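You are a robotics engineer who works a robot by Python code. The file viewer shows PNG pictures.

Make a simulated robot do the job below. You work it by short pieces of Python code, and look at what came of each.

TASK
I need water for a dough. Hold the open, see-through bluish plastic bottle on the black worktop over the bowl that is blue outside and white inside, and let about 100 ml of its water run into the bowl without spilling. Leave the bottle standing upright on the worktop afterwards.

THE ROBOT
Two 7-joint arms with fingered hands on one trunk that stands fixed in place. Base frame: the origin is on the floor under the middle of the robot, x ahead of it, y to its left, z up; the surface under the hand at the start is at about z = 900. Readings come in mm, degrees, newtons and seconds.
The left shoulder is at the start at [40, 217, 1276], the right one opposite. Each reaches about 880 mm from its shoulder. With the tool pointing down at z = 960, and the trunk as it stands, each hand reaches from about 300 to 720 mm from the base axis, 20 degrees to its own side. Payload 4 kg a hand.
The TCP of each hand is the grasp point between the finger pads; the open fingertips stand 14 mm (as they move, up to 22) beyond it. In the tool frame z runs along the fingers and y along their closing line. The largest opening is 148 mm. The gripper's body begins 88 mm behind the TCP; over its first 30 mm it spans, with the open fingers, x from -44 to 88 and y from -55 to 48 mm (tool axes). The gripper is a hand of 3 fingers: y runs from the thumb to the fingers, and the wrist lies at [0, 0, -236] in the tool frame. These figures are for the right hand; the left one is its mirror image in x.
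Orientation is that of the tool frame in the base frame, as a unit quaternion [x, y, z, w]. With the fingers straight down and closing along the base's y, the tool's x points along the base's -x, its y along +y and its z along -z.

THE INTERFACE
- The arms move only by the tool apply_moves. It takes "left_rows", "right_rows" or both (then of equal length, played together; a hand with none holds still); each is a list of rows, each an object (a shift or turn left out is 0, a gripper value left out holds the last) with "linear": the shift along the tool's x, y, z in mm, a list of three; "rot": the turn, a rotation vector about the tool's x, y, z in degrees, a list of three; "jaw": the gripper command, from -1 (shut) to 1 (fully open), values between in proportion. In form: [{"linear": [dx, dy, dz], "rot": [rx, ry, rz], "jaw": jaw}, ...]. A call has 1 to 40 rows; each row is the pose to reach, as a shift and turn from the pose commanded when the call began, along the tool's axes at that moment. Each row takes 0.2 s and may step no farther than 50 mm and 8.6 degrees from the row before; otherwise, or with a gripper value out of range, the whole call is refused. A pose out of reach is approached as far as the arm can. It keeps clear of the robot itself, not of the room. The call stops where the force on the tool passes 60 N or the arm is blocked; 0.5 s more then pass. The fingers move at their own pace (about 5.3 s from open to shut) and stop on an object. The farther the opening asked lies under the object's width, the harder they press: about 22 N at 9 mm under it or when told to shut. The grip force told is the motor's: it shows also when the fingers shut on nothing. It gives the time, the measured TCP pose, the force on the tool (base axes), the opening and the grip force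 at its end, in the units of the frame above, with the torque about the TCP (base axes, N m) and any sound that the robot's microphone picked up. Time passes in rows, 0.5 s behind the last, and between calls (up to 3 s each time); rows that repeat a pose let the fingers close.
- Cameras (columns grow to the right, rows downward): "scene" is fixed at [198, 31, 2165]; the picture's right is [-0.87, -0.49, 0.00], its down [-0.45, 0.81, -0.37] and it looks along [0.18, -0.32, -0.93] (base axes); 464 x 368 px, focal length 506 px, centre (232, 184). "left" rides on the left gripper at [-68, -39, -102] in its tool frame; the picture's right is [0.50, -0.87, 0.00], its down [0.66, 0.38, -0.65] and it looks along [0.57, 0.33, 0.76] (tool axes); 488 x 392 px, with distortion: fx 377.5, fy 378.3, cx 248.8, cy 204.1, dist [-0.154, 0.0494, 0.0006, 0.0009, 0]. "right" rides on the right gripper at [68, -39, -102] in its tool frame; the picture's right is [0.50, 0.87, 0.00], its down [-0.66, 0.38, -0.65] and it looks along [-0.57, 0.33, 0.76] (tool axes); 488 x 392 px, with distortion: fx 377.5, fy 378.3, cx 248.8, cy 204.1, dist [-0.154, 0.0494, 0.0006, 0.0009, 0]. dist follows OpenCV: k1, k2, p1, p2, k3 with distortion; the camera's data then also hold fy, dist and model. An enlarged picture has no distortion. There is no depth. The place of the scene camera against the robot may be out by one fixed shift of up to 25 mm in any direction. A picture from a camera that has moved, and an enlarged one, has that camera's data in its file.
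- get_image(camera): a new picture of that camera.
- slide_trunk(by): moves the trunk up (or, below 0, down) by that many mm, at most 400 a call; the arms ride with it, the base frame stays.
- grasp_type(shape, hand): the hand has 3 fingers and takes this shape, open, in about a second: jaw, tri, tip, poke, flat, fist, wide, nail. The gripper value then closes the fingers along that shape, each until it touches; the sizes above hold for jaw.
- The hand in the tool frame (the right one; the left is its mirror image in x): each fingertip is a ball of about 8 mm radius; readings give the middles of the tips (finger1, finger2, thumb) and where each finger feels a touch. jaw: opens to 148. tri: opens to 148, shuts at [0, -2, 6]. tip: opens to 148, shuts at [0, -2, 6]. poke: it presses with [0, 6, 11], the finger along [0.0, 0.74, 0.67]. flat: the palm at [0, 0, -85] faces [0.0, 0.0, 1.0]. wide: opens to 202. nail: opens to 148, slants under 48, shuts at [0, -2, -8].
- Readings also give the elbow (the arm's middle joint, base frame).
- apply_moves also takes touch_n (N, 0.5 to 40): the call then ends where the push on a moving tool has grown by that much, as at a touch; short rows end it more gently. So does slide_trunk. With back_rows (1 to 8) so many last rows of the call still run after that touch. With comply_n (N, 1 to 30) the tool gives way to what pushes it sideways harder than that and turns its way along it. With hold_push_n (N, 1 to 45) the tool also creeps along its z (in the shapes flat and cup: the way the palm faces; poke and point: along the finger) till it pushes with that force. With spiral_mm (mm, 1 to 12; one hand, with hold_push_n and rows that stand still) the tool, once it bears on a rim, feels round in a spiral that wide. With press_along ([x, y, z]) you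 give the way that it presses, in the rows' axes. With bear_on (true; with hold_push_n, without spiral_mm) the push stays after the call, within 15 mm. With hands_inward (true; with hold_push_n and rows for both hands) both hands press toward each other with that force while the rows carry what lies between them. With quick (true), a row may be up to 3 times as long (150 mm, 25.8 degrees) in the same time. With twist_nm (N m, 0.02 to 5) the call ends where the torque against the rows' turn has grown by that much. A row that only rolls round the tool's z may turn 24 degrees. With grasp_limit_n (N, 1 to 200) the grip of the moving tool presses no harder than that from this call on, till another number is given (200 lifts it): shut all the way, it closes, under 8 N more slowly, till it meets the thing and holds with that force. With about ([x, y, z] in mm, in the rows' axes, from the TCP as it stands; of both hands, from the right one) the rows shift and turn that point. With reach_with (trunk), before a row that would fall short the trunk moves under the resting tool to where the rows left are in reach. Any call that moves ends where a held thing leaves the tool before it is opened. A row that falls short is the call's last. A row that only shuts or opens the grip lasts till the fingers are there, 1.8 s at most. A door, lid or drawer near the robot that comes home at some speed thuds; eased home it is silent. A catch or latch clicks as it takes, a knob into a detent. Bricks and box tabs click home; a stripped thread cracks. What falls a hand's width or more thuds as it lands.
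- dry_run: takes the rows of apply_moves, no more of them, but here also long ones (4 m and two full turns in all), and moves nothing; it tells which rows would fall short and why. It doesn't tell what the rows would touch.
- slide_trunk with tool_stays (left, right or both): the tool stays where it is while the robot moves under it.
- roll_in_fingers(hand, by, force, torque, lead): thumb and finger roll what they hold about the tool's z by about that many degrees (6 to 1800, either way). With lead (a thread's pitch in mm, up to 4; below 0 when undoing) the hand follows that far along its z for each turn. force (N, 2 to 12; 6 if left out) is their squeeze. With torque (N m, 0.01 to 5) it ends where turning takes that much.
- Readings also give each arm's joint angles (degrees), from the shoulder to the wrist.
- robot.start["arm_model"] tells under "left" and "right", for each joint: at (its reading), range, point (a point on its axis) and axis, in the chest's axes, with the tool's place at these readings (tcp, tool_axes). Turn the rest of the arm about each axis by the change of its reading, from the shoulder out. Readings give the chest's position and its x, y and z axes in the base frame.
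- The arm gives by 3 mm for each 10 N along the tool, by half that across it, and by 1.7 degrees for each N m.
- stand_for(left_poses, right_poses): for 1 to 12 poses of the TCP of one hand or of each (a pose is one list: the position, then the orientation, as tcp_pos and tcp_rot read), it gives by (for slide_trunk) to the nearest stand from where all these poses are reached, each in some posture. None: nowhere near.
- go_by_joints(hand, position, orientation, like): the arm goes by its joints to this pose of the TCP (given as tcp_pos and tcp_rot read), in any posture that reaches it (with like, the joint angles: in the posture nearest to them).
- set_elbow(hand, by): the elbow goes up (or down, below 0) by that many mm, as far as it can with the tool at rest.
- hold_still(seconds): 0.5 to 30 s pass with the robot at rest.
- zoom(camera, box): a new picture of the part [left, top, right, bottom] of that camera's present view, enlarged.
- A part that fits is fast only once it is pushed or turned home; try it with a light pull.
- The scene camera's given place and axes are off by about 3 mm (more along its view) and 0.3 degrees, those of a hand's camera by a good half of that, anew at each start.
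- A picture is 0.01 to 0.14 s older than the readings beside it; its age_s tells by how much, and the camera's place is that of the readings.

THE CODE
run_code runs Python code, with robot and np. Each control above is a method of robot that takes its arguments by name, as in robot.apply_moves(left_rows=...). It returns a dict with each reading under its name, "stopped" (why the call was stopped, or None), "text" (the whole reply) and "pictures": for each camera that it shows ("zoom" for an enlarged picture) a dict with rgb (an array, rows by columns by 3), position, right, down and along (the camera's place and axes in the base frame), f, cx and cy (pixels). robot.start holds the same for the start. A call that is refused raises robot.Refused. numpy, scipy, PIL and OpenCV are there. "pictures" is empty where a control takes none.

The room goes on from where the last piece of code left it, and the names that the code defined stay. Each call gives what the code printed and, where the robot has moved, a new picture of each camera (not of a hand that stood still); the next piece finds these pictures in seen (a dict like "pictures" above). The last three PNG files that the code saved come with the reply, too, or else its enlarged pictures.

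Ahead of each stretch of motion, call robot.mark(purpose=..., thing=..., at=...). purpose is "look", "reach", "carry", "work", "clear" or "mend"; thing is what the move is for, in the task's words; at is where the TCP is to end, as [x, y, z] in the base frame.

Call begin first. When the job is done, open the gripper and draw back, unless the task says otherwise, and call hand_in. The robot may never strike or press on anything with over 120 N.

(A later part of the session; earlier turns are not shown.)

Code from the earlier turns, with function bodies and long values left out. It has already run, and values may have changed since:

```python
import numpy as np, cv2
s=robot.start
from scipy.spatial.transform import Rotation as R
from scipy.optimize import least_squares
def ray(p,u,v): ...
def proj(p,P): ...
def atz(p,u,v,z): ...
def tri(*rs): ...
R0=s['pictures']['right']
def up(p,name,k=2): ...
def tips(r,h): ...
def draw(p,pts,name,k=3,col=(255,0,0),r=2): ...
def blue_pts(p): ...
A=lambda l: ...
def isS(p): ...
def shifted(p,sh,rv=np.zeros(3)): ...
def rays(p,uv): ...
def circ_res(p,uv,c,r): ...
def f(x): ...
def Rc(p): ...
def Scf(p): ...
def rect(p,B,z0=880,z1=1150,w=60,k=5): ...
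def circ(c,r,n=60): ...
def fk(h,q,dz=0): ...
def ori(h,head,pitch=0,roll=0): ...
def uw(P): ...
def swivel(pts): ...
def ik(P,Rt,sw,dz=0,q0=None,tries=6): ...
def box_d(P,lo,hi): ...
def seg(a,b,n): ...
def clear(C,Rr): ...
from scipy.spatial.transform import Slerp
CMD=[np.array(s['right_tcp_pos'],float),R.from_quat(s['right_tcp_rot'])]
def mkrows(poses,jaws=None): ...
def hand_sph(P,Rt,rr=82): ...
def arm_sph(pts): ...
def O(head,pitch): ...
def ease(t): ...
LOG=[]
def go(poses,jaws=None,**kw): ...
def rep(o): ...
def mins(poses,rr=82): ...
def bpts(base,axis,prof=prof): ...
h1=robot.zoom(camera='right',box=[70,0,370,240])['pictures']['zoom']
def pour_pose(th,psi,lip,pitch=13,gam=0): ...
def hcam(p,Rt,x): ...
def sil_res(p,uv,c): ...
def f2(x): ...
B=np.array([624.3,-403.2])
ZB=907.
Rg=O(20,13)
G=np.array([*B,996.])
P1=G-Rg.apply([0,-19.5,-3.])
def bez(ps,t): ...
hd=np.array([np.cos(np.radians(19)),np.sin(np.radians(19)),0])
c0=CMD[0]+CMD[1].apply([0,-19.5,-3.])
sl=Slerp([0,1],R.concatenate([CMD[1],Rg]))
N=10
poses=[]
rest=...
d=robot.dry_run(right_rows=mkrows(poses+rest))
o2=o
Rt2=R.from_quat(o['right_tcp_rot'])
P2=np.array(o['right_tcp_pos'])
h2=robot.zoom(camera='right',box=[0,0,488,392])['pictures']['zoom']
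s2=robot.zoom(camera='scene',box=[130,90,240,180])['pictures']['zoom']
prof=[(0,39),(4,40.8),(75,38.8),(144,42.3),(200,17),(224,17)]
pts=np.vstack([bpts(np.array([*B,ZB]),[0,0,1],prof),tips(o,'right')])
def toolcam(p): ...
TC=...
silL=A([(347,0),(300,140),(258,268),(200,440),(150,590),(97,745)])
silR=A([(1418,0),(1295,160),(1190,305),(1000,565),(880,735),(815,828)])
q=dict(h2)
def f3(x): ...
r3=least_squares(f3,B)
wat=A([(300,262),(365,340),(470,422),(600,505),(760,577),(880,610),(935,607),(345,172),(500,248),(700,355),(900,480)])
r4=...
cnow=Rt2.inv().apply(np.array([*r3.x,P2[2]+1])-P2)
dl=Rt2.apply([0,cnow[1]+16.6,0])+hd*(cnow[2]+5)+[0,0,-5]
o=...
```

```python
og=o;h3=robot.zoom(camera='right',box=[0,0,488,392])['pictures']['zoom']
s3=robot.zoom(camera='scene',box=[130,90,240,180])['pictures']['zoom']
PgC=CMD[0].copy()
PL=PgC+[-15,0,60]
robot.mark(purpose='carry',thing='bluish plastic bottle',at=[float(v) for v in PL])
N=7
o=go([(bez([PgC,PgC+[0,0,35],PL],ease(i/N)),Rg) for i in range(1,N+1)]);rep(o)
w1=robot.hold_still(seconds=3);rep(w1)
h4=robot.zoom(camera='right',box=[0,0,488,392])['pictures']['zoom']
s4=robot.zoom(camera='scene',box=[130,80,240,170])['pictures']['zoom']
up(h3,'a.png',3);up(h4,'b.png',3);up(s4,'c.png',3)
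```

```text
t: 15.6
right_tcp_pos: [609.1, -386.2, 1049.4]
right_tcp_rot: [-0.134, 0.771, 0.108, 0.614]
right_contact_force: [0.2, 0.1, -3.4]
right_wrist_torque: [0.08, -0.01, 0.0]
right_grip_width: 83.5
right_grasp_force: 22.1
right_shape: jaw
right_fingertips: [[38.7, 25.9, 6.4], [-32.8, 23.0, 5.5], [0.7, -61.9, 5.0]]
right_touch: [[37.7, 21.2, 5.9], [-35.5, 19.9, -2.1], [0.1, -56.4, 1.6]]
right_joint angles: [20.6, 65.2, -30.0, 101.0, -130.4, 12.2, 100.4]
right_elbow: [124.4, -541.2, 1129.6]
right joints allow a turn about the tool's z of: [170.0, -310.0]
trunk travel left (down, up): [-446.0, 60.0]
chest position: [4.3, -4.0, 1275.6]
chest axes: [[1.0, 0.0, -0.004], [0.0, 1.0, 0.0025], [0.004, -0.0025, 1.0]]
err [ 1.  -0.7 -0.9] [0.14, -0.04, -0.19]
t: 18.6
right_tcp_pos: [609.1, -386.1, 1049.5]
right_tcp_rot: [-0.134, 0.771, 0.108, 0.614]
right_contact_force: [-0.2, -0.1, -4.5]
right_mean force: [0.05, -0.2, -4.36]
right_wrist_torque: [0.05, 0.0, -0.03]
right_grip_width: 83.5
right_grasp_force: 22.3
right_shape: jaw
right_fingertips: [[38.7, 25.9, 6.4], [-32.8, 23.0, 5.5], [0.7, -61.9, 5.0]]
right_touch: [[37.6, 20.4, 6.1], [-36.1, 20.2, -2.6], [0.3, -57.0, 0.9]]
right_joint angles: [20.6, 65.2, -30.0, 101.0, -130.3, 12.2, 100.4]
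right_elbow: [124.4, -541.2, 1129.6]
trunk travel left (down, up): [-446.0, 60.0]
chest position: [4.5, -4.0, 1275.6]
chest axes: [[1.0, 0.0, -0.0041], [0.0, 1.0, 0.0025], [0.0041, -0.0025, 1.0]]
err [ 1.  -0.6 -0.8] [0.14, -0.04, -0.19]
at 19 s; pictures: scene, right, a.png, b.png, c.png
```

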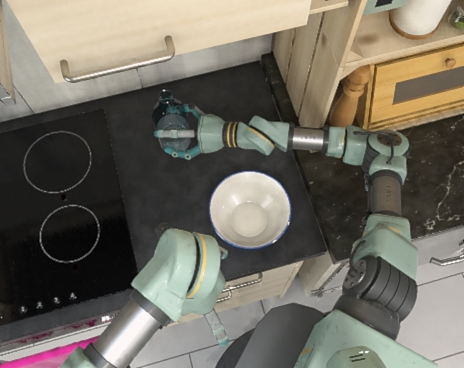

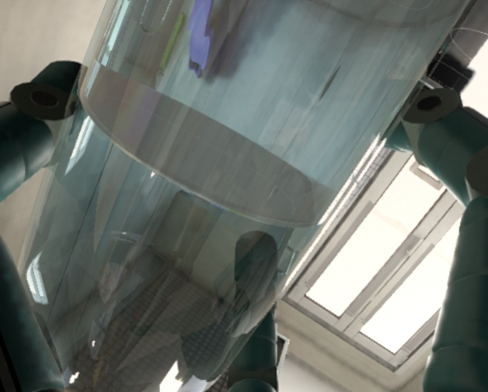

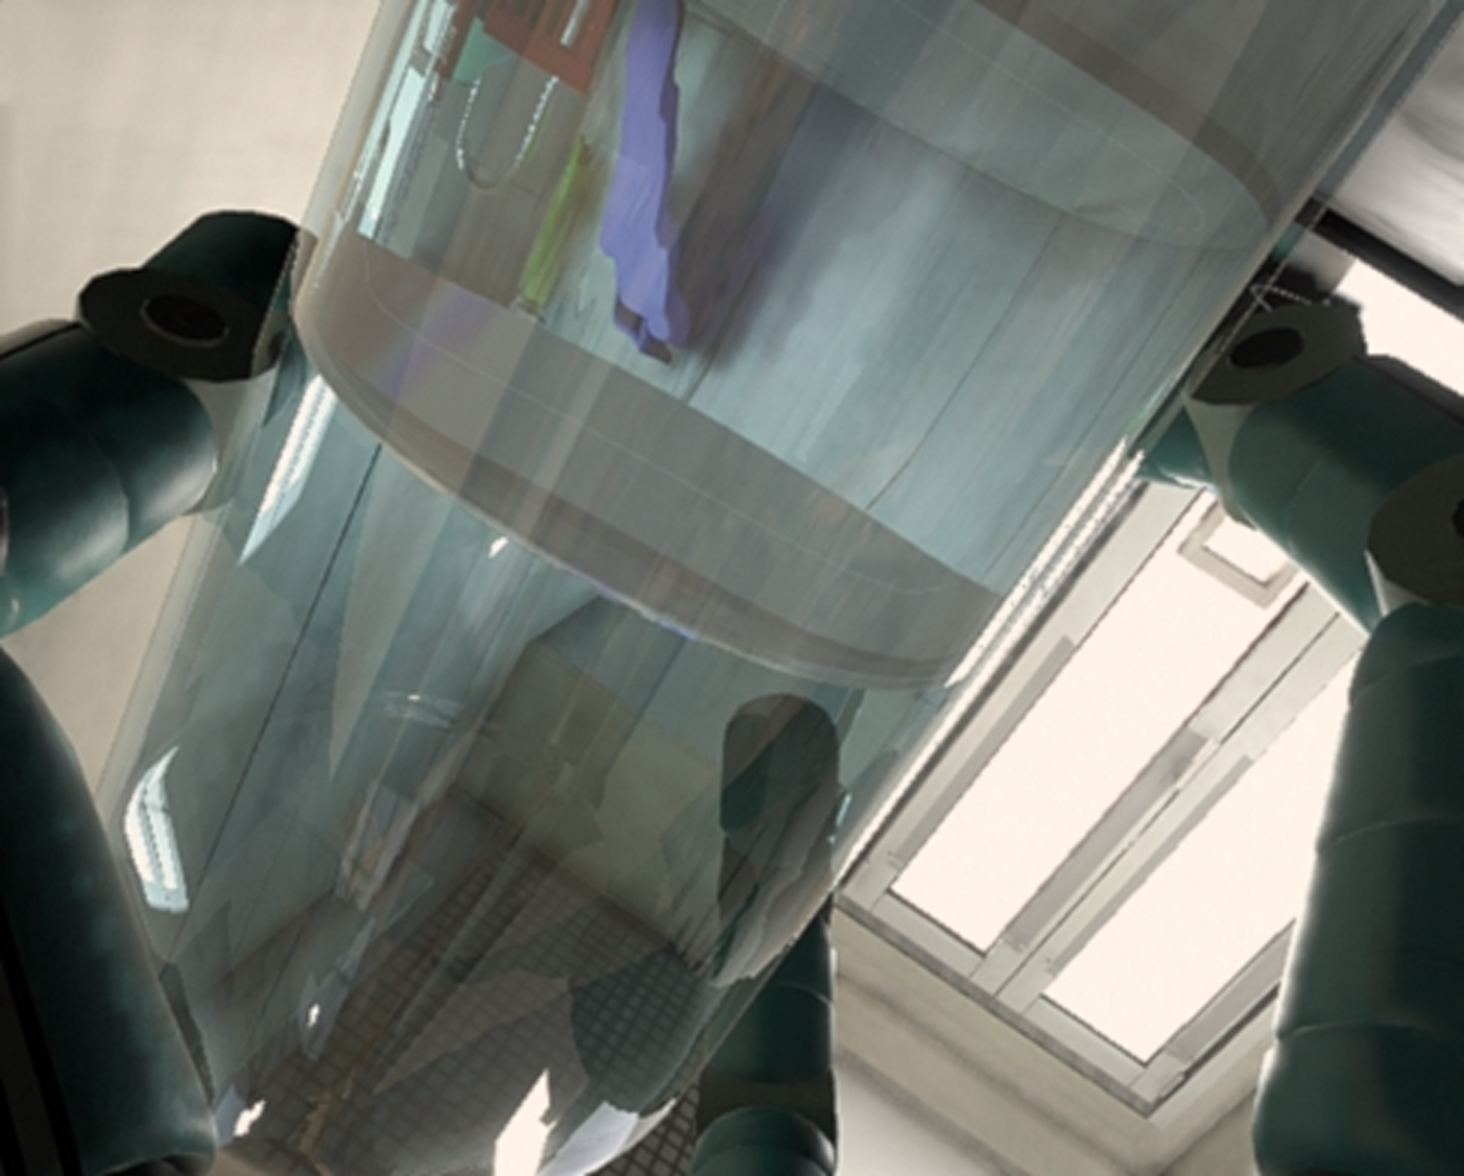

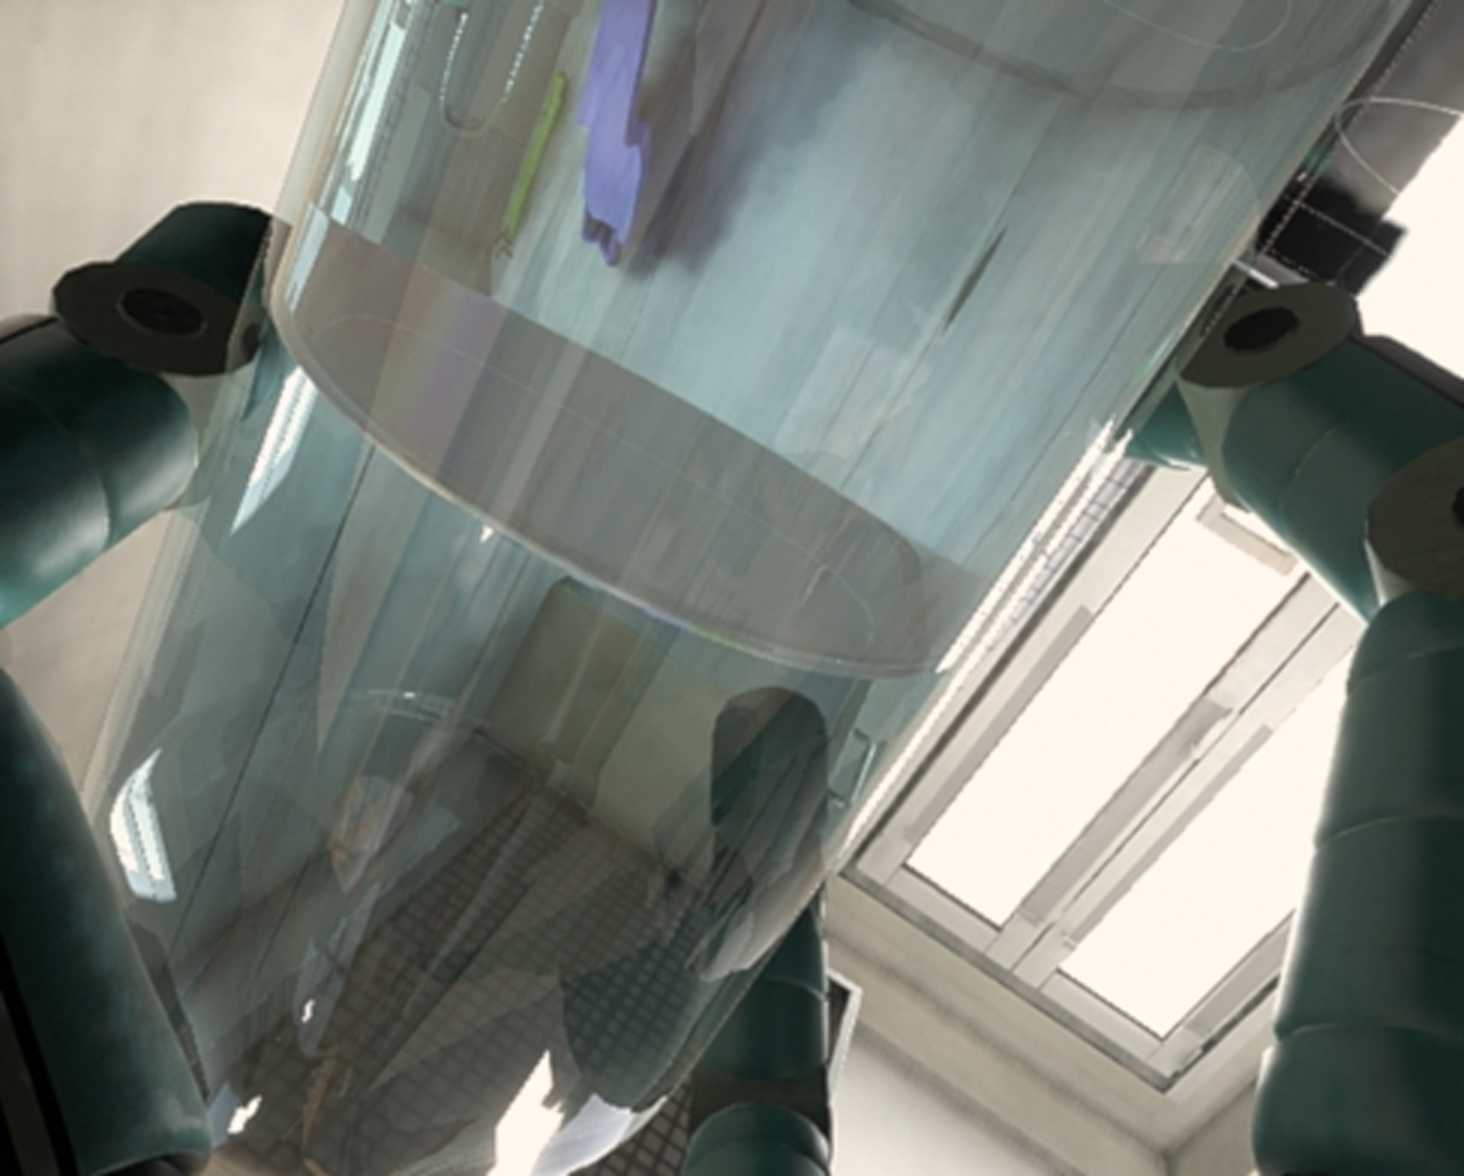

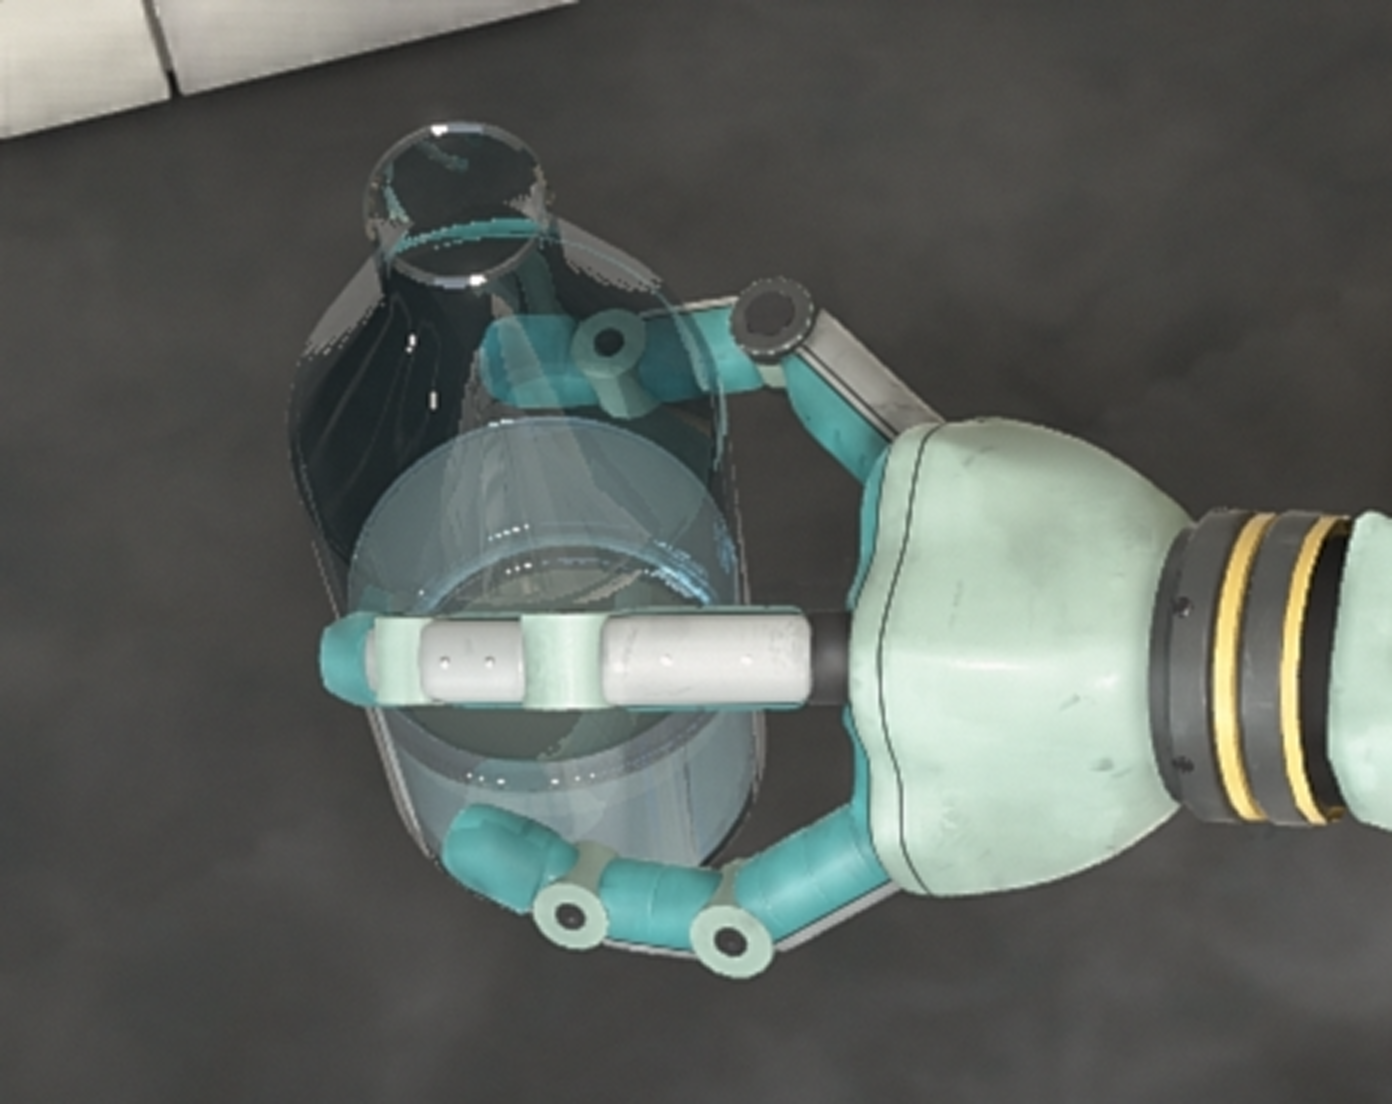

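```python
def edge_line(p,a,b,n=25,w=5,sign=0):
    g=cv2.GaussianBlur(p['rgb'].astype(np.float32).mean(2),(0,0),.7);a=np.array(a)/3;b=np.array(b)/3
    d=(b-a)/np.linalg.norm(b-a);nn=np.array([-d[1],d[0]]);out=[];ks=np.arange(-w,w,.1)
    from scipy.ndimage import map_coordinates
    for t in np.linspace(0,1,n):
        c=a+(b-a)*t;v=0
        for j in(-2,-1,0,1,2):
            P=c+j*d+ks[:,None]*nn-.5;v=v+map_coordinates(g,[P[:,1],P[:,0]],order=3,mode='nearest')
        gr=np.gradient(v);i=np.argmax(np.abs(gr) if sign==0 else sign*gr);out.append(c+ks[i]*nn)
    return np.array(out)
def fit_axis(p,uv,r0=41.5,k=.0105):
    q=toolcam(p);d=rays(q,uv)
    def f(x):
        c=np.array([0,x[0],x[1]]);a=np.array([-1,x[2],x[3]]);a/=np.linalg.norm(a)
        n=np.cross(d,a);nn=np.linalg.norm(n,axis=1);v=q['position']-c
        dist=np.abs(n@v)/nn;h=np.einsum('ij,ij->i',np.cross(d,v),n)/nn**2
        return dist-r0-k*h
    r_=least_squares(f,[-17,-5,0,-.23],loss='soft_l1',f_scale=.2);x=r_.x;a=np.array([-1,x[2],x[3]])
    return np.array([0,x[0],x[1]]),a/np.linalg.norm(a),np.degrees(np.arctan(x[2:])).round(2).tolist(),r_.fun.std()
print('free',fit_axis(h2,np.vstack([silL,silR])))
print('gripped',fit_axis(h3,A([(383,0),(340,115),(299,225),(195,520),(150,648),(99,790),(1465,10),(1390,110),(1315,205),(1110,490),(1000,645),(900,788),(838,878)])))
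c4,a4,*_=fa=fit_axis(h4,A([(349,0),(310,110),(273,213),(168,520),(125,650),(81,780),(1440,0),(1345,125),(1255,252),(1100,470),(990,630),(890,775),(830,865)]));print('lifted',fa)
Rt4=R.from_quat(w1['right_tcp_rot']);P4=np.array(w1['right_tcp_pos'])
mo=atz(Scf(s4),457/3,205/3,1188);print('mouth in tool',Rt4.inv().apply(mo-P4))
wo=atz(Scf(s4),542/3,590/3,1040);print('water in tool',Rt4.inv().apply(wo-P4), 'axis',np.degrees((mo-wo)[:2]/148))
# volume model (inner profile, heights over the base)
hs=np.arange(2.25,225,.5);ri=np.interp(hs,[2,6,146,202,225],[37,38.6,40.1,14.9,14.9])
def segA(r,y):
    y=np.clip(y,-r,r);return r*r*np.arccos(-y/r)+y*np.sqrt(r*r-y*y)
def Vkeep(th,head=0):
    t=np.radians(th);y=-14.9+((225-hs)*np.cos(t)+head)/np.sin(t);return segA(ri,y).sum()*.5/1000
print('V0',(np.pi*ri**2*.5)[hs<75].sum()/1000)
print([(t,round(Vkeep(t))) for t in range(80,93)])
```

```text
free (array([  0. , -19.3,  -2.5]), array([-1. ,  0. , -0.2]), [0.13, -11.56], np.float64(0.1534657816176262))
gripped (array([  0. , -16.4,  -7.3]), array([-1. ,  0. , -0.2]), [0.07, -13.71], np.float64(0.1899484558895477))
lifted (array([  0. , -18.6,  -7.6]), array([-1. ,  0. , -0.2]), [0.29, -14.05], np.float64(0.17907464695773284))
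mouth in tool [-132.8  -17.5  -40.8]
water in tool [ 11.2 -18.4  -6.4] axis [-0.6  0. ]
V0 347.1617712811261
[(80, 533), (81, 501), (82, 469), (83, 437), (84, 404), (85, 371), (86, 339), (87, 307), (88, 275), (89, 243), (90, 213), (91, 183), (92, 155)]
at 19 s; pictures: none, as the robot has not moved
```

```python
cB=np.array([0,-18.6,-7.6]);aB=np.array([-1,.004,-np.tan(np.radians(13.7))]);aB/=np.linalg.norm(aB);MO=cB+aB*137
RIMZ=993.;BOWL=np.array([347.5,-330.5])
def held_sph(P,Rt):
    loc=[([0,0,-236],52),([0,0,-200],45),([0,0,-160],33),([0,0,-112],50),([71,-40,-106],17)]
    for sx in(1,-1):
        loc+=[([36*sx,24.5,6],9.5),([50*sx,31,-10],12),([58*sx,35,-38],13),([46*sx,28,-62],13)]
    loc+=[([0,-62,5],9.5),([0,-68,-14],12),([0,-68,-42],13)]
    return P+Rt.apply([l[0] for l in loc]),np.array([l[1] for l in loc],float)
profD=[(h,np.interp(h,[0,4,145,201,224],[39,41,42.3,17,17])) for h in np.linspace(0,224,29)]
BL=bpts(cB-aB*87,aB,profD)
def clear2(C,Rr):
    c=clear(C,Rr);rad=np.linalg.norm(C[:,:2]-BOWL,axis=1)
    c['bowl']=round((np.hypot(rad-98,np.maximum(C[:,2]-RIMZ,0))-2-Rr).min());return c
def both(P,Rt): return clear2(*held_sph(P,Rt)),clear2(P+Rt.apply(BL),np.zeros(len(BL)))
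Rup=R.align_vectors([[0,0,1]],[Rg.apply(aB)])[0]*Rg
def tilt(th,psi,yaw=0):
    m=np.array([np.cos(np.radians(psi)),np.sin(np.radians(psi)),0])
    return R.from_rotvec(np.cross([0,0,1],m)*np.radians(th))*R.from_rotvec([0,0,np.radians(yaw)])*Rup
for psi,yaw,mouth in((88,0,[352,-335,1060]),(95,10,[352,-335,1060]),(100,15,[352,-335,1060]),(100,30,[355,-338,1060]),(105,35,[355,-338,1060])):
    Rt=tilt(89,psi,yaw);P=np.array(mouth)-Rt.apply(MO);print(psi,yaw,P,both(P,Rt))
    q=np.array(w1['right_joint angles'])
    for sw in(45,60,75):
        q_=ik(P,Rt,sw,0,[-30,30,30,130,-120,40,0],tries=1);print('    ',sw,q_,None if q_ is None else fk('right',q_)[2][3])
```

```text
88 0 [ 347.  -473.3 1037.6] ({'top': 90, 'bowl': 3, 'shelf': 45, 'cab': 212}, {'top': 108, 'bowl': 21, 'shelf': 24, 'cab': 241})
     45 None None
     60 None None
     75 None None
95 10 [ 362.9 -472.9 1037.6] ({'top': 91, 'bowl': 4, 'shelf': 34, 'cab': 202}, {'top': 108, 'bowl': 21, 'shelf': 40, 'cab': 241})
     45 [ -26.9   27.9   44.3  140.9 -158.4   72.   -17.8] [ -83.3 -406.6  987.2]
     60 [ -36.6   36.8   40.5  140.9 -162.    60.7   -0.1] [-109.5 -451.8 1036.9]
     75 None None
100 15 [ 374.9 -471.5 1037.6] ({'top': 91, 'bowl': 4, 'shelf': 26, 'cab': 200}, {'top': 108, 'bowl': 21, 'shelf': 54, 'cab': 241})
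     45 [ -25.9   29.8   44.7  137.3 -150.8   70.2  -23.2] [ -75.2 -417.5  991.2]
     60 [ -35.8   38.6   41.2  137.3 -152.8   57.3   -6.2] [-101.8 -460.9 1041.3]
     75 [ -46.4   47.8   39.4  137.3 -160.3   46.5   13.9] [-112.  -500.8 1099.6]
100 30 [ 372.8 -475.4 1038.6] ({'top': 95, 'bowl': 8, 'shelf': 34, 'cab': 158}, {'top': 108, 'bowl': 21, 'shelf': 54, 'cab': 240})
     45 [ -19.9   39.9   42.8  138.8 -160.9   97.1  -26. ] [ -30.8 -467.5 1017.5]
     60 [ -31.2   48.8   41.8  138.8 -156.6   82.8   -9.9] [ -58.2 -505.6 1071.7]
     75 [ -44.8   57.7   43.7  138.8 -155.8   69.5    6.4] [ -70.4 -537.3 1134.8]
105 35 [ 384.7 -473.3 1038.6] ({'top': 95, 'bowl': 8, 'shelf': 42, 'cab': 147}, {'top': 108, 'bowl': 21, 'shelf': 68, 'cab': 240})
     45 [ -18.7   41.2   42.4  135.3 -155.2   94.5  -30.2] [ -23.5 -473.5 1021.5]
     60 [ -30.1   50.1   41.4  135.3 -150.1   79.3  -14.9] [ -50.9 -510.5 1075.4]
     75 [ -44.    59.    43.6  135.3 -148.5   65.1    0.6] [ -63.4 -541.1 1138.2]
at 19 s; pictures: none, as the robot has not moved
```

```python
for psi in(95,100,105,110,115):
  for gam in(0,10,20,35,50,65):
    yaw=gam-110+psi
    Rt=tilt(89,psi,yaw);P=np.array([362,-330,1064])-Rt.apply(MO);c1,c2=both(P,Rt)
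    out=[]
    for sw in(40,55,70):
        qs=[]
        for th in(70,89):
            Rt_=tilt(th,psi,yaw);P_=np.array([362,-330,1064+(89-th)*1.3])-Rt_.apply(MO)
            q_=ik(P_,Rt_,sw,0,[-30,30,30,130,-120,40,0],tries=1);qs.append(None if q_ is None else tuple(int(v) for v in q_[3:6]))
        out.append(qs)
    print(psi,gam,'bowl',c1['bowl'],'shelf',c1['shelf'],c2['shelf'],out)
```

```text
95 0 bowl 7 shelf 42 51 [[(131, -138, 35), (130, -132, 30)], [(131, -157, 23), (130, -155, 18)], [None, None]]
95 10 bowl 7 shelf 40 51 [[(135, -144, 53), (135, -147, 48)], [(135, -151, 40), (135, -158, 37)], [None, None]]
95 20 bowl 8 shelf 38 51 [[(136, -147, 70), (139, -157, 67)], [(136, -148, 56), (139, -161, 56)], [(136, -155, 45), None]]
95 35 bowl 11 shelf 39 51 [[(136, -152, 95), None], [(136, -146, 79), None], [(136, -145, 64), None]]
95 50 bowl 14 shelf 45 51 [[(133, -157, 118), None], [(133, -146, 99), None], [(133, -138, 82), (141, -161, 95)]]
95 65 bowl 21 shelf 45 51 [[None, None], [(126, -148, 120), None], [(126, -135, 100), (136, -159, 116)]]
100 0 bowl 7 shelf 29 64 [[(128, -127, 37), (127, -121, 33)], [(128, -138, 23), (127, -131, 18)], [None, None]]
100 10 bowl 7 shelf 29 64 [[(131, -135, 54), (132, -138, 49)], [(131, -138, 39), (132, -145, 35)], [(131, -152, 27), (132, -163, 26)]]
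100 20 bowl 8 shelf 31 64 [[(133, -141, 70), (136, -149, 66)], [(133, -139, 55), (136, -152, 53)], [(133, -144, 41), (136, -161, 43)]]
100 35 bowl 11 shelf 39 64 [[(132, -147, 94), (139, -161, 94)], [(132, -140, 77), (139, -158, 80)], [(132, -137, 61), (139, -158, 67)]]
100 50 bowl 15 shelf 49 64 [[(129, -154, 117), None], [(129, -142, 98), (138, -162, 106)], [(129, -133, 80), (138, -156, 90)]]
100 65 bowl 21 shelf 50 64 [[None, None], [(123, -146, 119), None], [(123, -132, 99), (134, -156, 112)]]
105 0 bowl 7 shelf 24 79 [[(125, -118, 40), (123, -111, 36)], [(125, -120, 24), (123, -111, 20)], [(125, -147, 11), (123, -148, 5)]]
105 10 bowl 6 shelf 27 79 [[(127, -128, 56), (128, -130, 50)], [(127, -127, 40), (128, -132, 35)], [(127, -135, 25), (128, -147, 22)]]
105 20 bowl 7 shelf 32 79 [[(129, -134, 71), (132, -142, 66)], [(129, -131, 55), (132, -142, 51)], [(129, -132, 40), (132, -149, 39)]]
105 35 bowl 11 shelf 46 79 [[(129, -142, 93), (135, -155, 91)], [(129, -134, 76), (135, -151, 77)], [(129, -129, 60), (135, -150, 63)]]
105 50 bowl 15 shelf 59 79 [[(125, -151, 116), None], [(125, -138, 97), (135, -157, 102)], [(125, -128, 79), (135, -150, 86)]]
105 65 bowl 22 shelf 60 79 [[(120, -163, 140), None], [(120, -144, 118), None], [(120, -130, 99), (131, -152, 108)]]
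110 0 bowl 6 shelf 29 95 [[(121, -111, 44), (120, -104, 40)], [(121, -106, 27), (120, -96, 23)], [(121, -108, 11), (120, -82, 7)]]
110 10 bowl 6 shelf 33 95 [[(124, -122, 58), (124, -122, 52)], [(124, -117, 41), (124, -120, 36)], [(124, -117, 25), (124, -126, 20)]]
110 20 bowl 7 shelf 41 95 [[(125, -129, 72), (128, -135, 66)], [(125, -123, 55), (128, -133, 50)], [(125, -121, 39), (128, -136, 36)]]
110 35 bowl 10 shelf 57 95 [[(125, -138, 94), (132, -149, 90)], [(125, -129, 76), (132, -144, 74)], [(125, -122, 59), (132, -142, 60)]]
110 50 bowl 16 shelf 68 95 [[(122, -148, 116), (132, -163, 116)], [(122, -134, 97), (132, -152, 99)], [(122, -124, 79), (132, -145, 83)]]
110 65 bowl 22 shelf 72 95 [[(117, -163, 141), None], [(117, -143, 118), (129, -163, 124)], [(117, -128, 99), (129, -149, 105)]]
115 0 bowl 6 shelf 39 111 [[(118, -105, 47), (116, -98, 44)], [(118, -95, 31), (116, -85, 28)], [(118, -81, 15), (116, -59, 12)]]
115 10 bowl 6 shelf 44 111 [[(120, -116, 60), (121, -116, 54)], [(120, -109, 44), (121, -110, 37)], [(120, -102, 27), (121, -106, 21)]]
115 20 bowl 7 shelf 52 111 [[(121, -124, 74), (124, -129, 67)], [(121, -116, 57), (124, -124, 51)], [(121, -110, 40), (124, -123, 35)]]
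115 35 bowl 10 shelf 54 111 [[(121, -134, 94), (128, -144, 89)], [(121, -124, 77), (128, -138, 73)], [(121, -116, 60), (128, -134, 57)]]
115 50 bowl 16 shelf 55 111 [[(118, -146, 116), (128, -159, 114)], [(118, -131, 97), (128, -148, 96)], [(118, -120, 79), (128, -140, 80)]]
115 65 bowl 23 shelf 69 111 [[(114, -163, 141), None], [(114, -141, 118), (126, -159, 121)], [(114, -126, 99), (126, -146, 103)]]
at 19 s; pictures: none, as the robot has not moved
```

```python
PSI,YAW=110,25
def ppose(th):
    Rt=tilt(th,PSI,YAW);M=np.array([358,-338,1067+max(89-th,0)*1.9]);return M-Rt.apply(MO),Rt
def carry_path(P0,R0_,th1,N):
    P1,R1=ppose(th1);c0=P0+R0_.apply(cB);c1=P1+R1.apply(cB);out=[]
    corr=(R0_*Rup.inv()).as_rotvec()
    for i in range(N+1):
        t=ease(i/N);Rt=R.from_rotvec(corr*(1-t))*tilt(th1*t,PSI,YAW*t**2.5-12*np.sin(np.pi*t))
        c=bez([c0,c0*.65+c1*.35+[0,15,25],c0*.25+c1*.75+[0,5,25],c1],t);out.append((c-Rt.apply(cB),Rt))
    return out
path=carry_path(CMD[0],CMD[1],78,24)[1:]
q=np.array(w1['right_joint angles'])
for P,Rt in path[::2]+[ppose(t) for t in(78,82,86,89,91)]:
    q_=ik(P,Rt,80,0,q,tries=1)
    if q_ is not None:q=q_
    print(P+Rt.apply(MO),[(c['bowl'],c['shelf'],c['top']) for c in both(P,Rt)],q_,clear(*arm_sph(fk('right',q)[2]))['shelf'])
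print(robot.dry_run(right_rows=mkrows(path+[ppose(t) for t in(82,86,89,92)]))['text'])
```

```text
[ 604.4 -404.8 1189.4] [(64, 99, 82), (129, 301, 58)] [  21.8   65.5  -31.8  100.5 -132.    11.7  102.3] 27
[ 593.9 -398.9 1192.2] [(61, 98, 83), (124, 295, 59)] [  18.9   65.9  -29.4  103.6 -150.2   14.1  116.4] 34
[ 574.6 -388.8 1195.7] [(53, 98, 83), (113, 280, 61)] None 34
[ 548.4 -376.5 1197.5] [(44, 99, 82), (101, 259, 64)] None 34
[ 517.4 -364.  1195.1] [(36, 98, 81), (87, 233, 68)] None 34
[ 484.4 -353.  1187.2] [(28, 93, 80), (75, 205, 73)] None 34
[ 451.8 -344.6 1173.6] [(26, 82, 79), (65, 176, 78)] None 34
[ 422.2 -339.3 1155.3] [(30, 71, 81), (57, 148, 83)] None 34
[ 397.2 -336.8 1134.7] [(38, 54, 85), (49, 125, 88)] [ -39.5   56.6   27.7  123.8 -139.3   15.8   38.2] 79
[ 378.2 -336.5 1114.7] [(30, 41, 88), (42, 107, 92)] [ -44.1   56.3   34.7  124.8 -125.1   23.4   13.9] 79
[ 365.4 -337.2 1098.5] [(20, 35, 91), (35, 95, 95)] [ -46.9   56.6   39.3  126.2 -124.5   30.8    5.1] 80
[ 358.8 -337.9 1089.2] [(16, 34, 92), (31, 89, 96)] [ -48.3   56.9   41.6  127.1 -126.2   35.3    2.1] 82
[ 358.  -338.  1087.9] [(15, 34, 92), (31, 88, 96)] [ -48.4   57.    41.8  127.3 -126.5   35.9    1.8] 82
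[ 358.  -338.  1080.3] [(14, 35, 97), (30, 87, 103)] [ -48.4   56.7   41.4  128.  -131.4   35.5    2.6] 86
[ 358.  -338.  1072.7] [(11, 36, 99), (29, 86, 110)] [ -48.3   56.4   40.9  128.9 -136.5   35.2    3.5] 90
[ 358. -338. 1067.] [(10, 37, 98), (28, 86, 115)] [ -48.2   56.1   40.5  129.5 -140.4   35.     4.2] 94
[ 358. -338. 1067.] [(13, 38, 101), (31, 86, 119)] [ -48.5   56.2   40.9  130.3 -142.9   35.4    4.9] 96
every row is in reach
right fingertips at the last pose, as now bent (base frame): [[407.0, -513.0, 1030.0], [398.0, -442.0, 1023.0], [435.0, -459.0, 1105.0]]
at 19 s; pictures: scene
```

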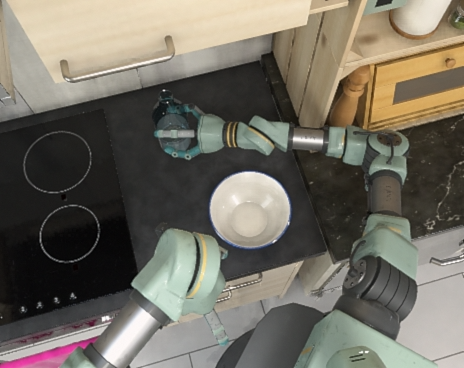

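```python
def carry_path(P0,R0_,th1,N,k=1.,bul=0,dy=15,dz=25):
    P1,R1=ppose(th1);c0=P0+R0_.apply(cB);c1=P1+R1.apply(cB);out=[]
    corr=(R0_*Rup.inv()).as_rotvec()
    for i in range(N+1):
        t=ease(i/N);Rt=R.from_rotvec(corr*(1-t))*tilt(th1*t,PSI,YAW*t**k+bul*np.sin(np.pi*t))
        c=bez([c0,c0*.65+c1*.35+[0,dy,dz],c0*.3+c1*.7+[0,dy*.7,dz],c1],t);out.append((c-Rt.apply(cB),Rt))
    return out
for k,bul,dy in((2,0,15),(1.5,0,15),(1,0,15),(1.5,0,35),(1,0,35),(1,0,50),(1.5,0,-10)):
    path=carry_path(CMD[0],CMD[1],78,24,k,bul,dy)[1:]
    cs=[both(*p) for p in path];res=[]
    for sw in(65,78):
        q=np.array(w1['right_joint angles']);q5=[];sh=[]
        for P,Rt in path[2::3]:
            q_=ik(P,Rt,sw,0,q,tries=1)
            if q_ is not None:q=q_;sh.append(clear(*arm_sph(fk('right',q)[2]))['shelf'])
            q5.append(None if q_ is None else (int(q[4]),int(q[5])))
        res.append((min(sh),q5))
    print(k,bul,dy,'bowl',min(min(a['bowl'],b['bowl']) for a,b in cs[:-4]),'shelf',min(a['shelf'] for a,b in cs));[print('    ',x) for x in res]
```

```text
2 0 15 bowl 24 shelf 34
     (44, [(-122, 25), (-129, 26), (-131, 28), (-127, 31), (-121, 37), (-121, 43), (-124, 49), (-126, 51)])
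     (32, [(-132, 14), (-144, 16), (-146, 18), (-137, 20), (-125, 24), (-121, 30), (-124, 35), (-126, 37)])
1.5 0 15 bowl 24 shelf 34
     (44, [(-121, 25), (-125, 27), (-125, 29), (-121, 34), (-119, 40), (-121, 46), (-124, 50), (-126, 51)])
     (32, [(-131, 13), (-137, 15), (-134, 18), (-126, 21), (-120, 26), (-120, 32), (-124, 36), (-126, 37)])
1 0 15 bowl 24 shelf 30
     (42, [(-117, 25), (-116, 27), (-115, 32), (-115, 38), (-117, 43), (-121, 48), (-124, 50), (-126, 51)])
     (30, [(-124, 13), (-120, 15), (-116, 19), (-113, 24), (-115, 30), (-119, 34), (-124, 37), (-126, 37)])
1.5 0 35 bowl 24 shelf 34
     (45, [(-122, 25), (-129, 27), (-130, 30), (-126, 34), (-123, 40), (-123, 46), (-125, 50), (-126, 51)])
     (33, [(-133, 14), (-143, 16), (-142, 19), (-134, 22), (-125, 27), (-123, 32), (-124, 36), (-126, 37)])
1 0 35 bowl 24 shelf 34
     (43, [(-118, 25), (-120, 27), (-120, 32), (-119, 38), (-120, 43), (-122, 48), (-125, 50), (-126, 51)])
     (31, [(-126, 13), (-127, 15), (-124, 19), (-120, 24), (-120, 30), (-122, 34), (-124, 37), (-126, 37)])
1 0 50 bowl 24 shelf 34
     (44, [(-119, 25), (-122, 27), (-123, 32), (-123, 38), (-123, 44), (-124, 48), (-125, 50), (-126, 51)])
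     (32, [(-128, 13), (-131, 16), (-130, 20), (-126, 25), (-123, 30), (-124, 34), (-125, 37), (-126, 37)])
1.5 0 -10 bowl 24 shelf 24
     (40, [(-119, 25), (-121, 26), (-118, 29), (-115, 34), (-115, 40), (-119, 46), (-124, 50), (-126, 51)])
     (30, [(-128, 13), (-130, 15), (-123, 17), (-115, 20), (-113, 26), (-117, 32), (-123, 36), (-126, 37)])
at 19 s; pictures: none, as the robot has not moved
```

```python
PL_cmd=CMD[0].copy()
path=carry_path(CMD[0],CMD[1],78,24,1,0,30)[1:]
d=robot.dry_run(right_rows=mkrows(path+[ppose(t) for t in(82,86,89,92)]));print(d['text'])
if 'every row' in d['text']:
    robot.mark(purpose='carry',thing='bluish plastic bottle',at=[float(v) for v in path[-1][0]])
    o=go(path);rep(o)
    w2=robot.hold_still(seconds=3);rep(w2)
    h5=robot.zoom(camera='right',box=[0,0,488,392])['pictures']['zoom']
    s5=robot.zoom(camera='scene',box=[170,90,370,260])['pictures']['zoom']
    up(h5,'a.png',3);up(s5,'b.png',3)
```

```text
every row is in reach
right fingertips at the last pose, as now bent (base frame): [[407.0, -513.0, 1030.0], [398.0, -442.0, 1023.0], [435.0, -459.0, 1105.0]]
t: 23.8
right_tcp_pos: [403.5, -462.8, 1039.3]
right_tcp_rot: [0.62, -0.583, 0.31, -0.424]
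right_contact_force: [0.5, -0.2, -4.5]
right_wrist_torque: [0.04, 0.04, 0.07]
right_grip_width: 83.5
right_grasp_force: 21.8
right_shape: jaw
right_fingertips: [[37.8, 26.0, 6.1], [-32.8, 23.0, 5.5], [-0.7, -60.8, 4.6]]
right_touch: [[38.5, 21.8, 6.6], [-36.9, 19.9, -2.2], [0.1, -57.1, 0.8]]
right_joint angles: [-56.9, 61.1, 44.3, 128.0, -130.7, 28.2, 12.8]
right_elbow: [-81.0, -545.3, 1172.0]
right joints allow a turn about the tool's z of: [240.0, -200.0]
trunk travel left (down, up): [-446.0, 60.0]
chest position: [4.0, -3.1, 1275.0]
chest axes: [[1.0, 0.0, -0.0029], [0.0, 1.0, 0.0027], [0.0029, -0.0027, 1.0]]
err [ 1.6 -0.8 -0.2] [0.17, -0.18, -0.05]
t: 26.8
right_tcp_pos: [403.1, -462.6, 1039.2]
right_tcp_rot: [0.619, -0.583, 0.31, -0.424]
right_contact_force: [0.1, -1.0, -3.8]
right_mean force: [0.09, 0.15, -4.36]
right_wrist_torque: [0.09, 0.03, -0.01]
right_grip_width: 83.5
right_grasp_force: 21.8
right_shape: jaw
right_fingertips: [[37.8, 26.0, 6.1], [-32.8, 23.0, 5.5], [-0.7, -60.8, 4.6]]
right_touch: [[37.6, 21.6, 5.9], [-36.9, 20.1, -1.8], [-0.1, -56.1, 0.8]]
right_joint angles: [-56.9, 61.0, 44.3, 128.1, -130.8, 28.2, 12.8]
right_elbow: [-80.0, -545.8, 1172.4]
trunk travel left (down, up): [-446.0, 60.0]
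chest position: [4.0, -3.1, 1275.0]
chest axes: [[1.0, 0.0, -0.0028], [0.0, 1.0, 0.0027], [0.0028, -0.0027, 1.0]]
err [ 1.2 -0.6 -0.3] [0.22, -0.22, -0.12]
at 27 s; pictures: scene, right, a.png, b.png
```

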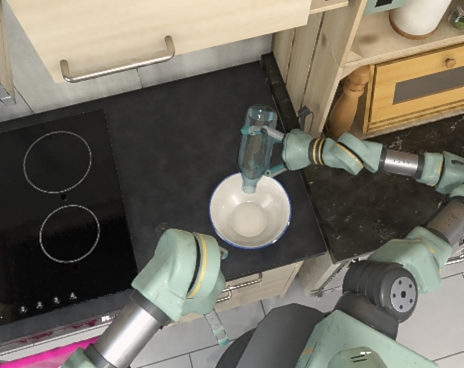

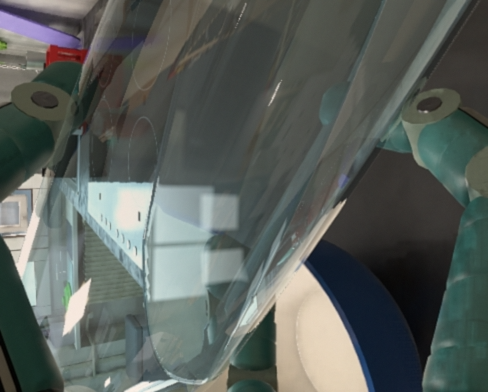

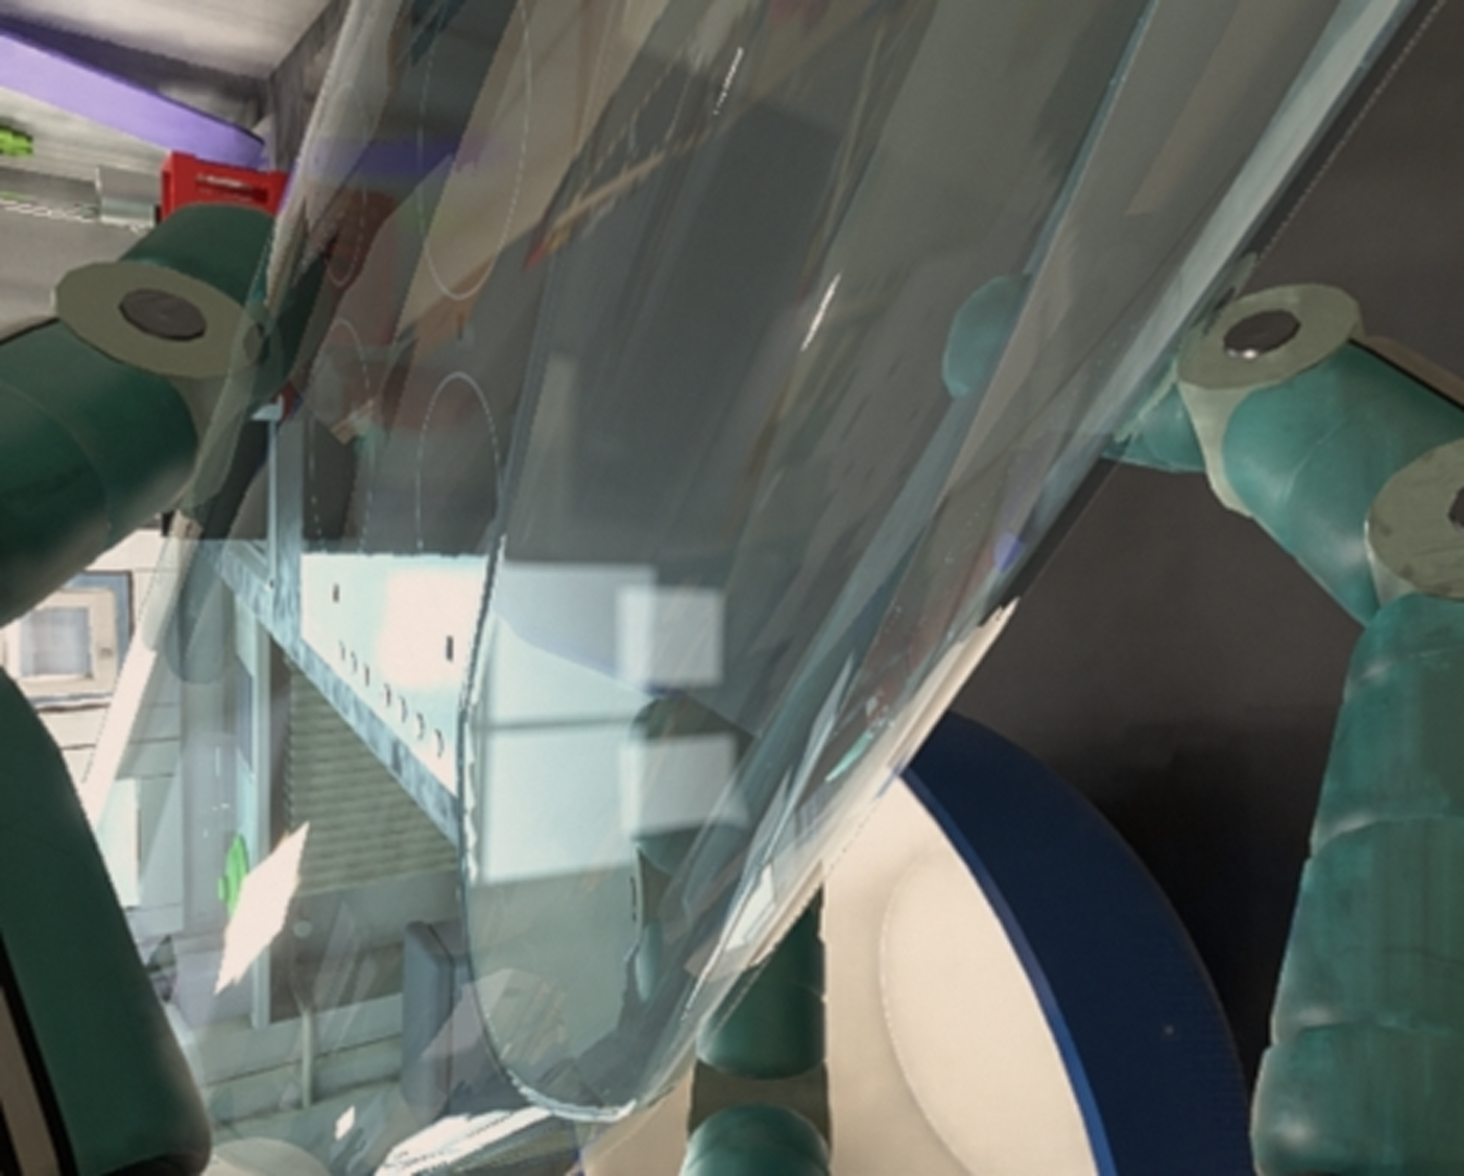

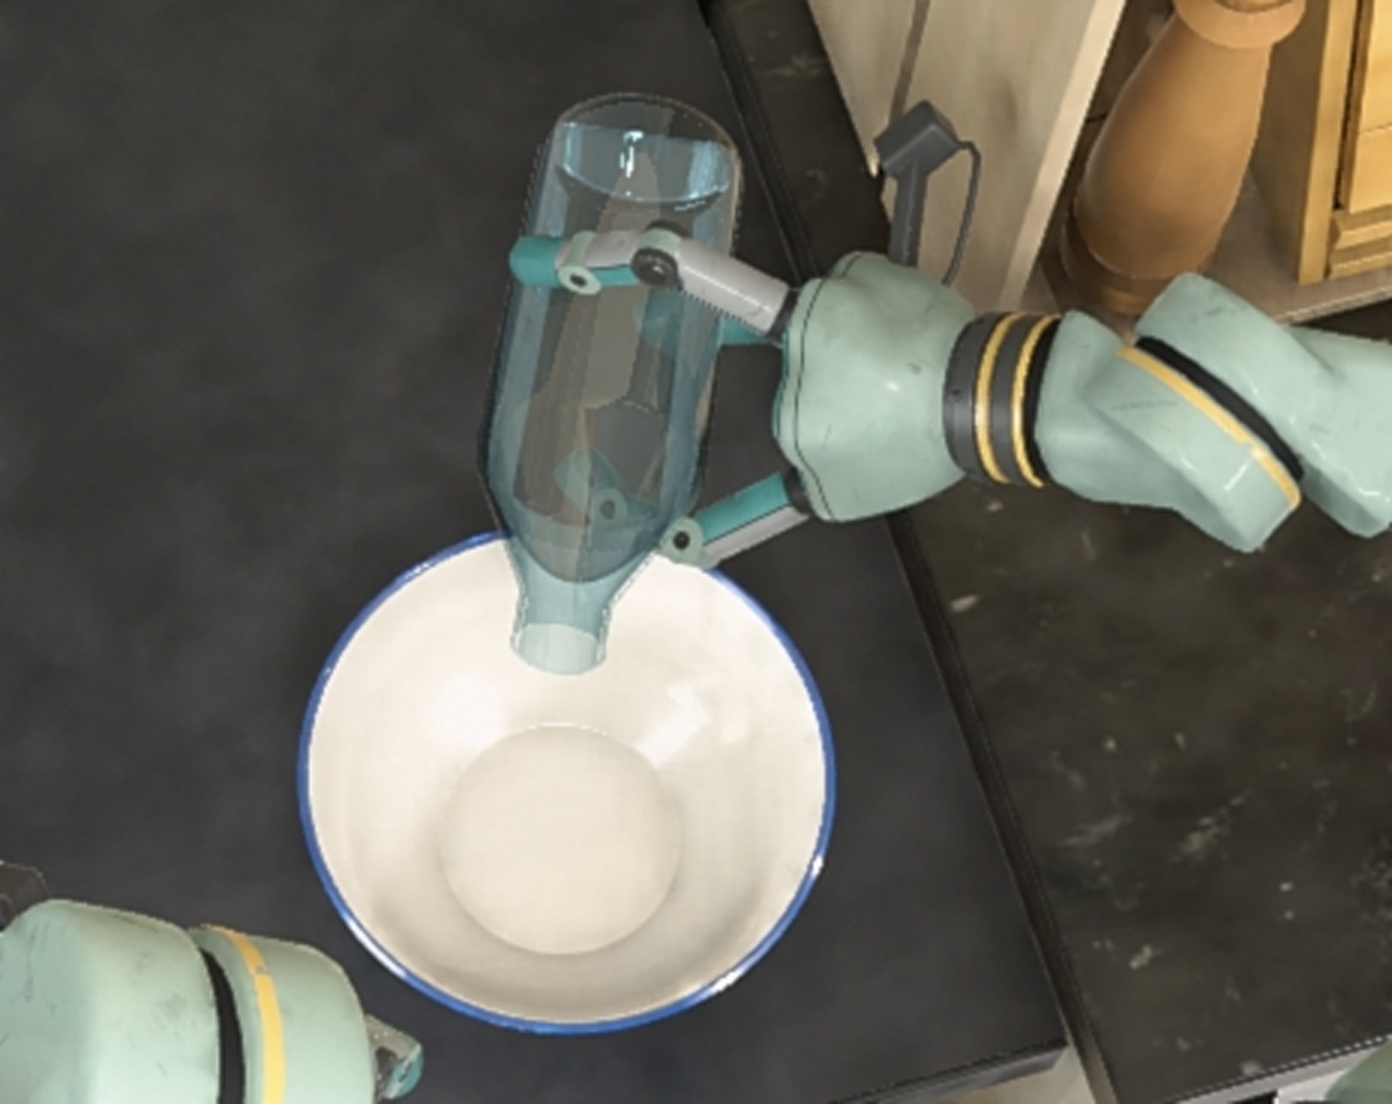

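```python
def meas(o): return np.array(o['right_tcp_pos']),R.from_quat(o['right_tcp_rot'])
from scipy.optimize import brentq
def waterline(P,Rt,V):
    a=Rt.apply(aB);th=np.degrees(np.arccos(a[2]));head=brentq(lambda h:Vkeep(th,h)-V,-200,60)
    t=np.radians(th);y=-14.9+((225-hs)*np.cos(t)+head)/np.sin(t)
    upv=np.array([0,0,1.])-a*a[2];upv/=np.linalg.norm(upv);sd=np.cross(a,upv);M=P+Rt.apply(MO)
    ok=np.abs(y)<ri;w=np.sqrt(ri[ok]**2-y[ok]**2);c=M+np.outer(hs[ok]-225,a)+np.outer(y[ok],upv)
    return th,head,np.vstack([c+np.outer(w,sd),c-np.outer(w,sd)])[::-1][::5]
P5,R5=meas(w2);th,head,wl=waterline(P5,R5,347);print(th,head)
s5b=robot.zoom(camera='scene',box=[195,98,320,200])['pictures']['zoom']
sb0=robot.zoom(camera='scene',box=[210,186,290,248])['pictures']['zoom']
hb0=robot.zoom(camera='right',box=[230,232,430,392])['pictures']['zoom']
prof2=[(0,39),(145,42.3),(201,17),(224,17)]
pts=np.vstack([wl,P5+R5.apply(bpts(cB-aB*87,aB,prof2)),circ([*BOWL,RIMZ],98,200),circ([*BOWL,910],47,100)])
draw(h5,pts,'a.png');draw(Scf(s5b),pts,'b.png');up(sb0,'c.png',3)
```

```text
77.86917519565907 -18.69925330351581
at 27 s; pictures: a.png, b.png, c.png
```

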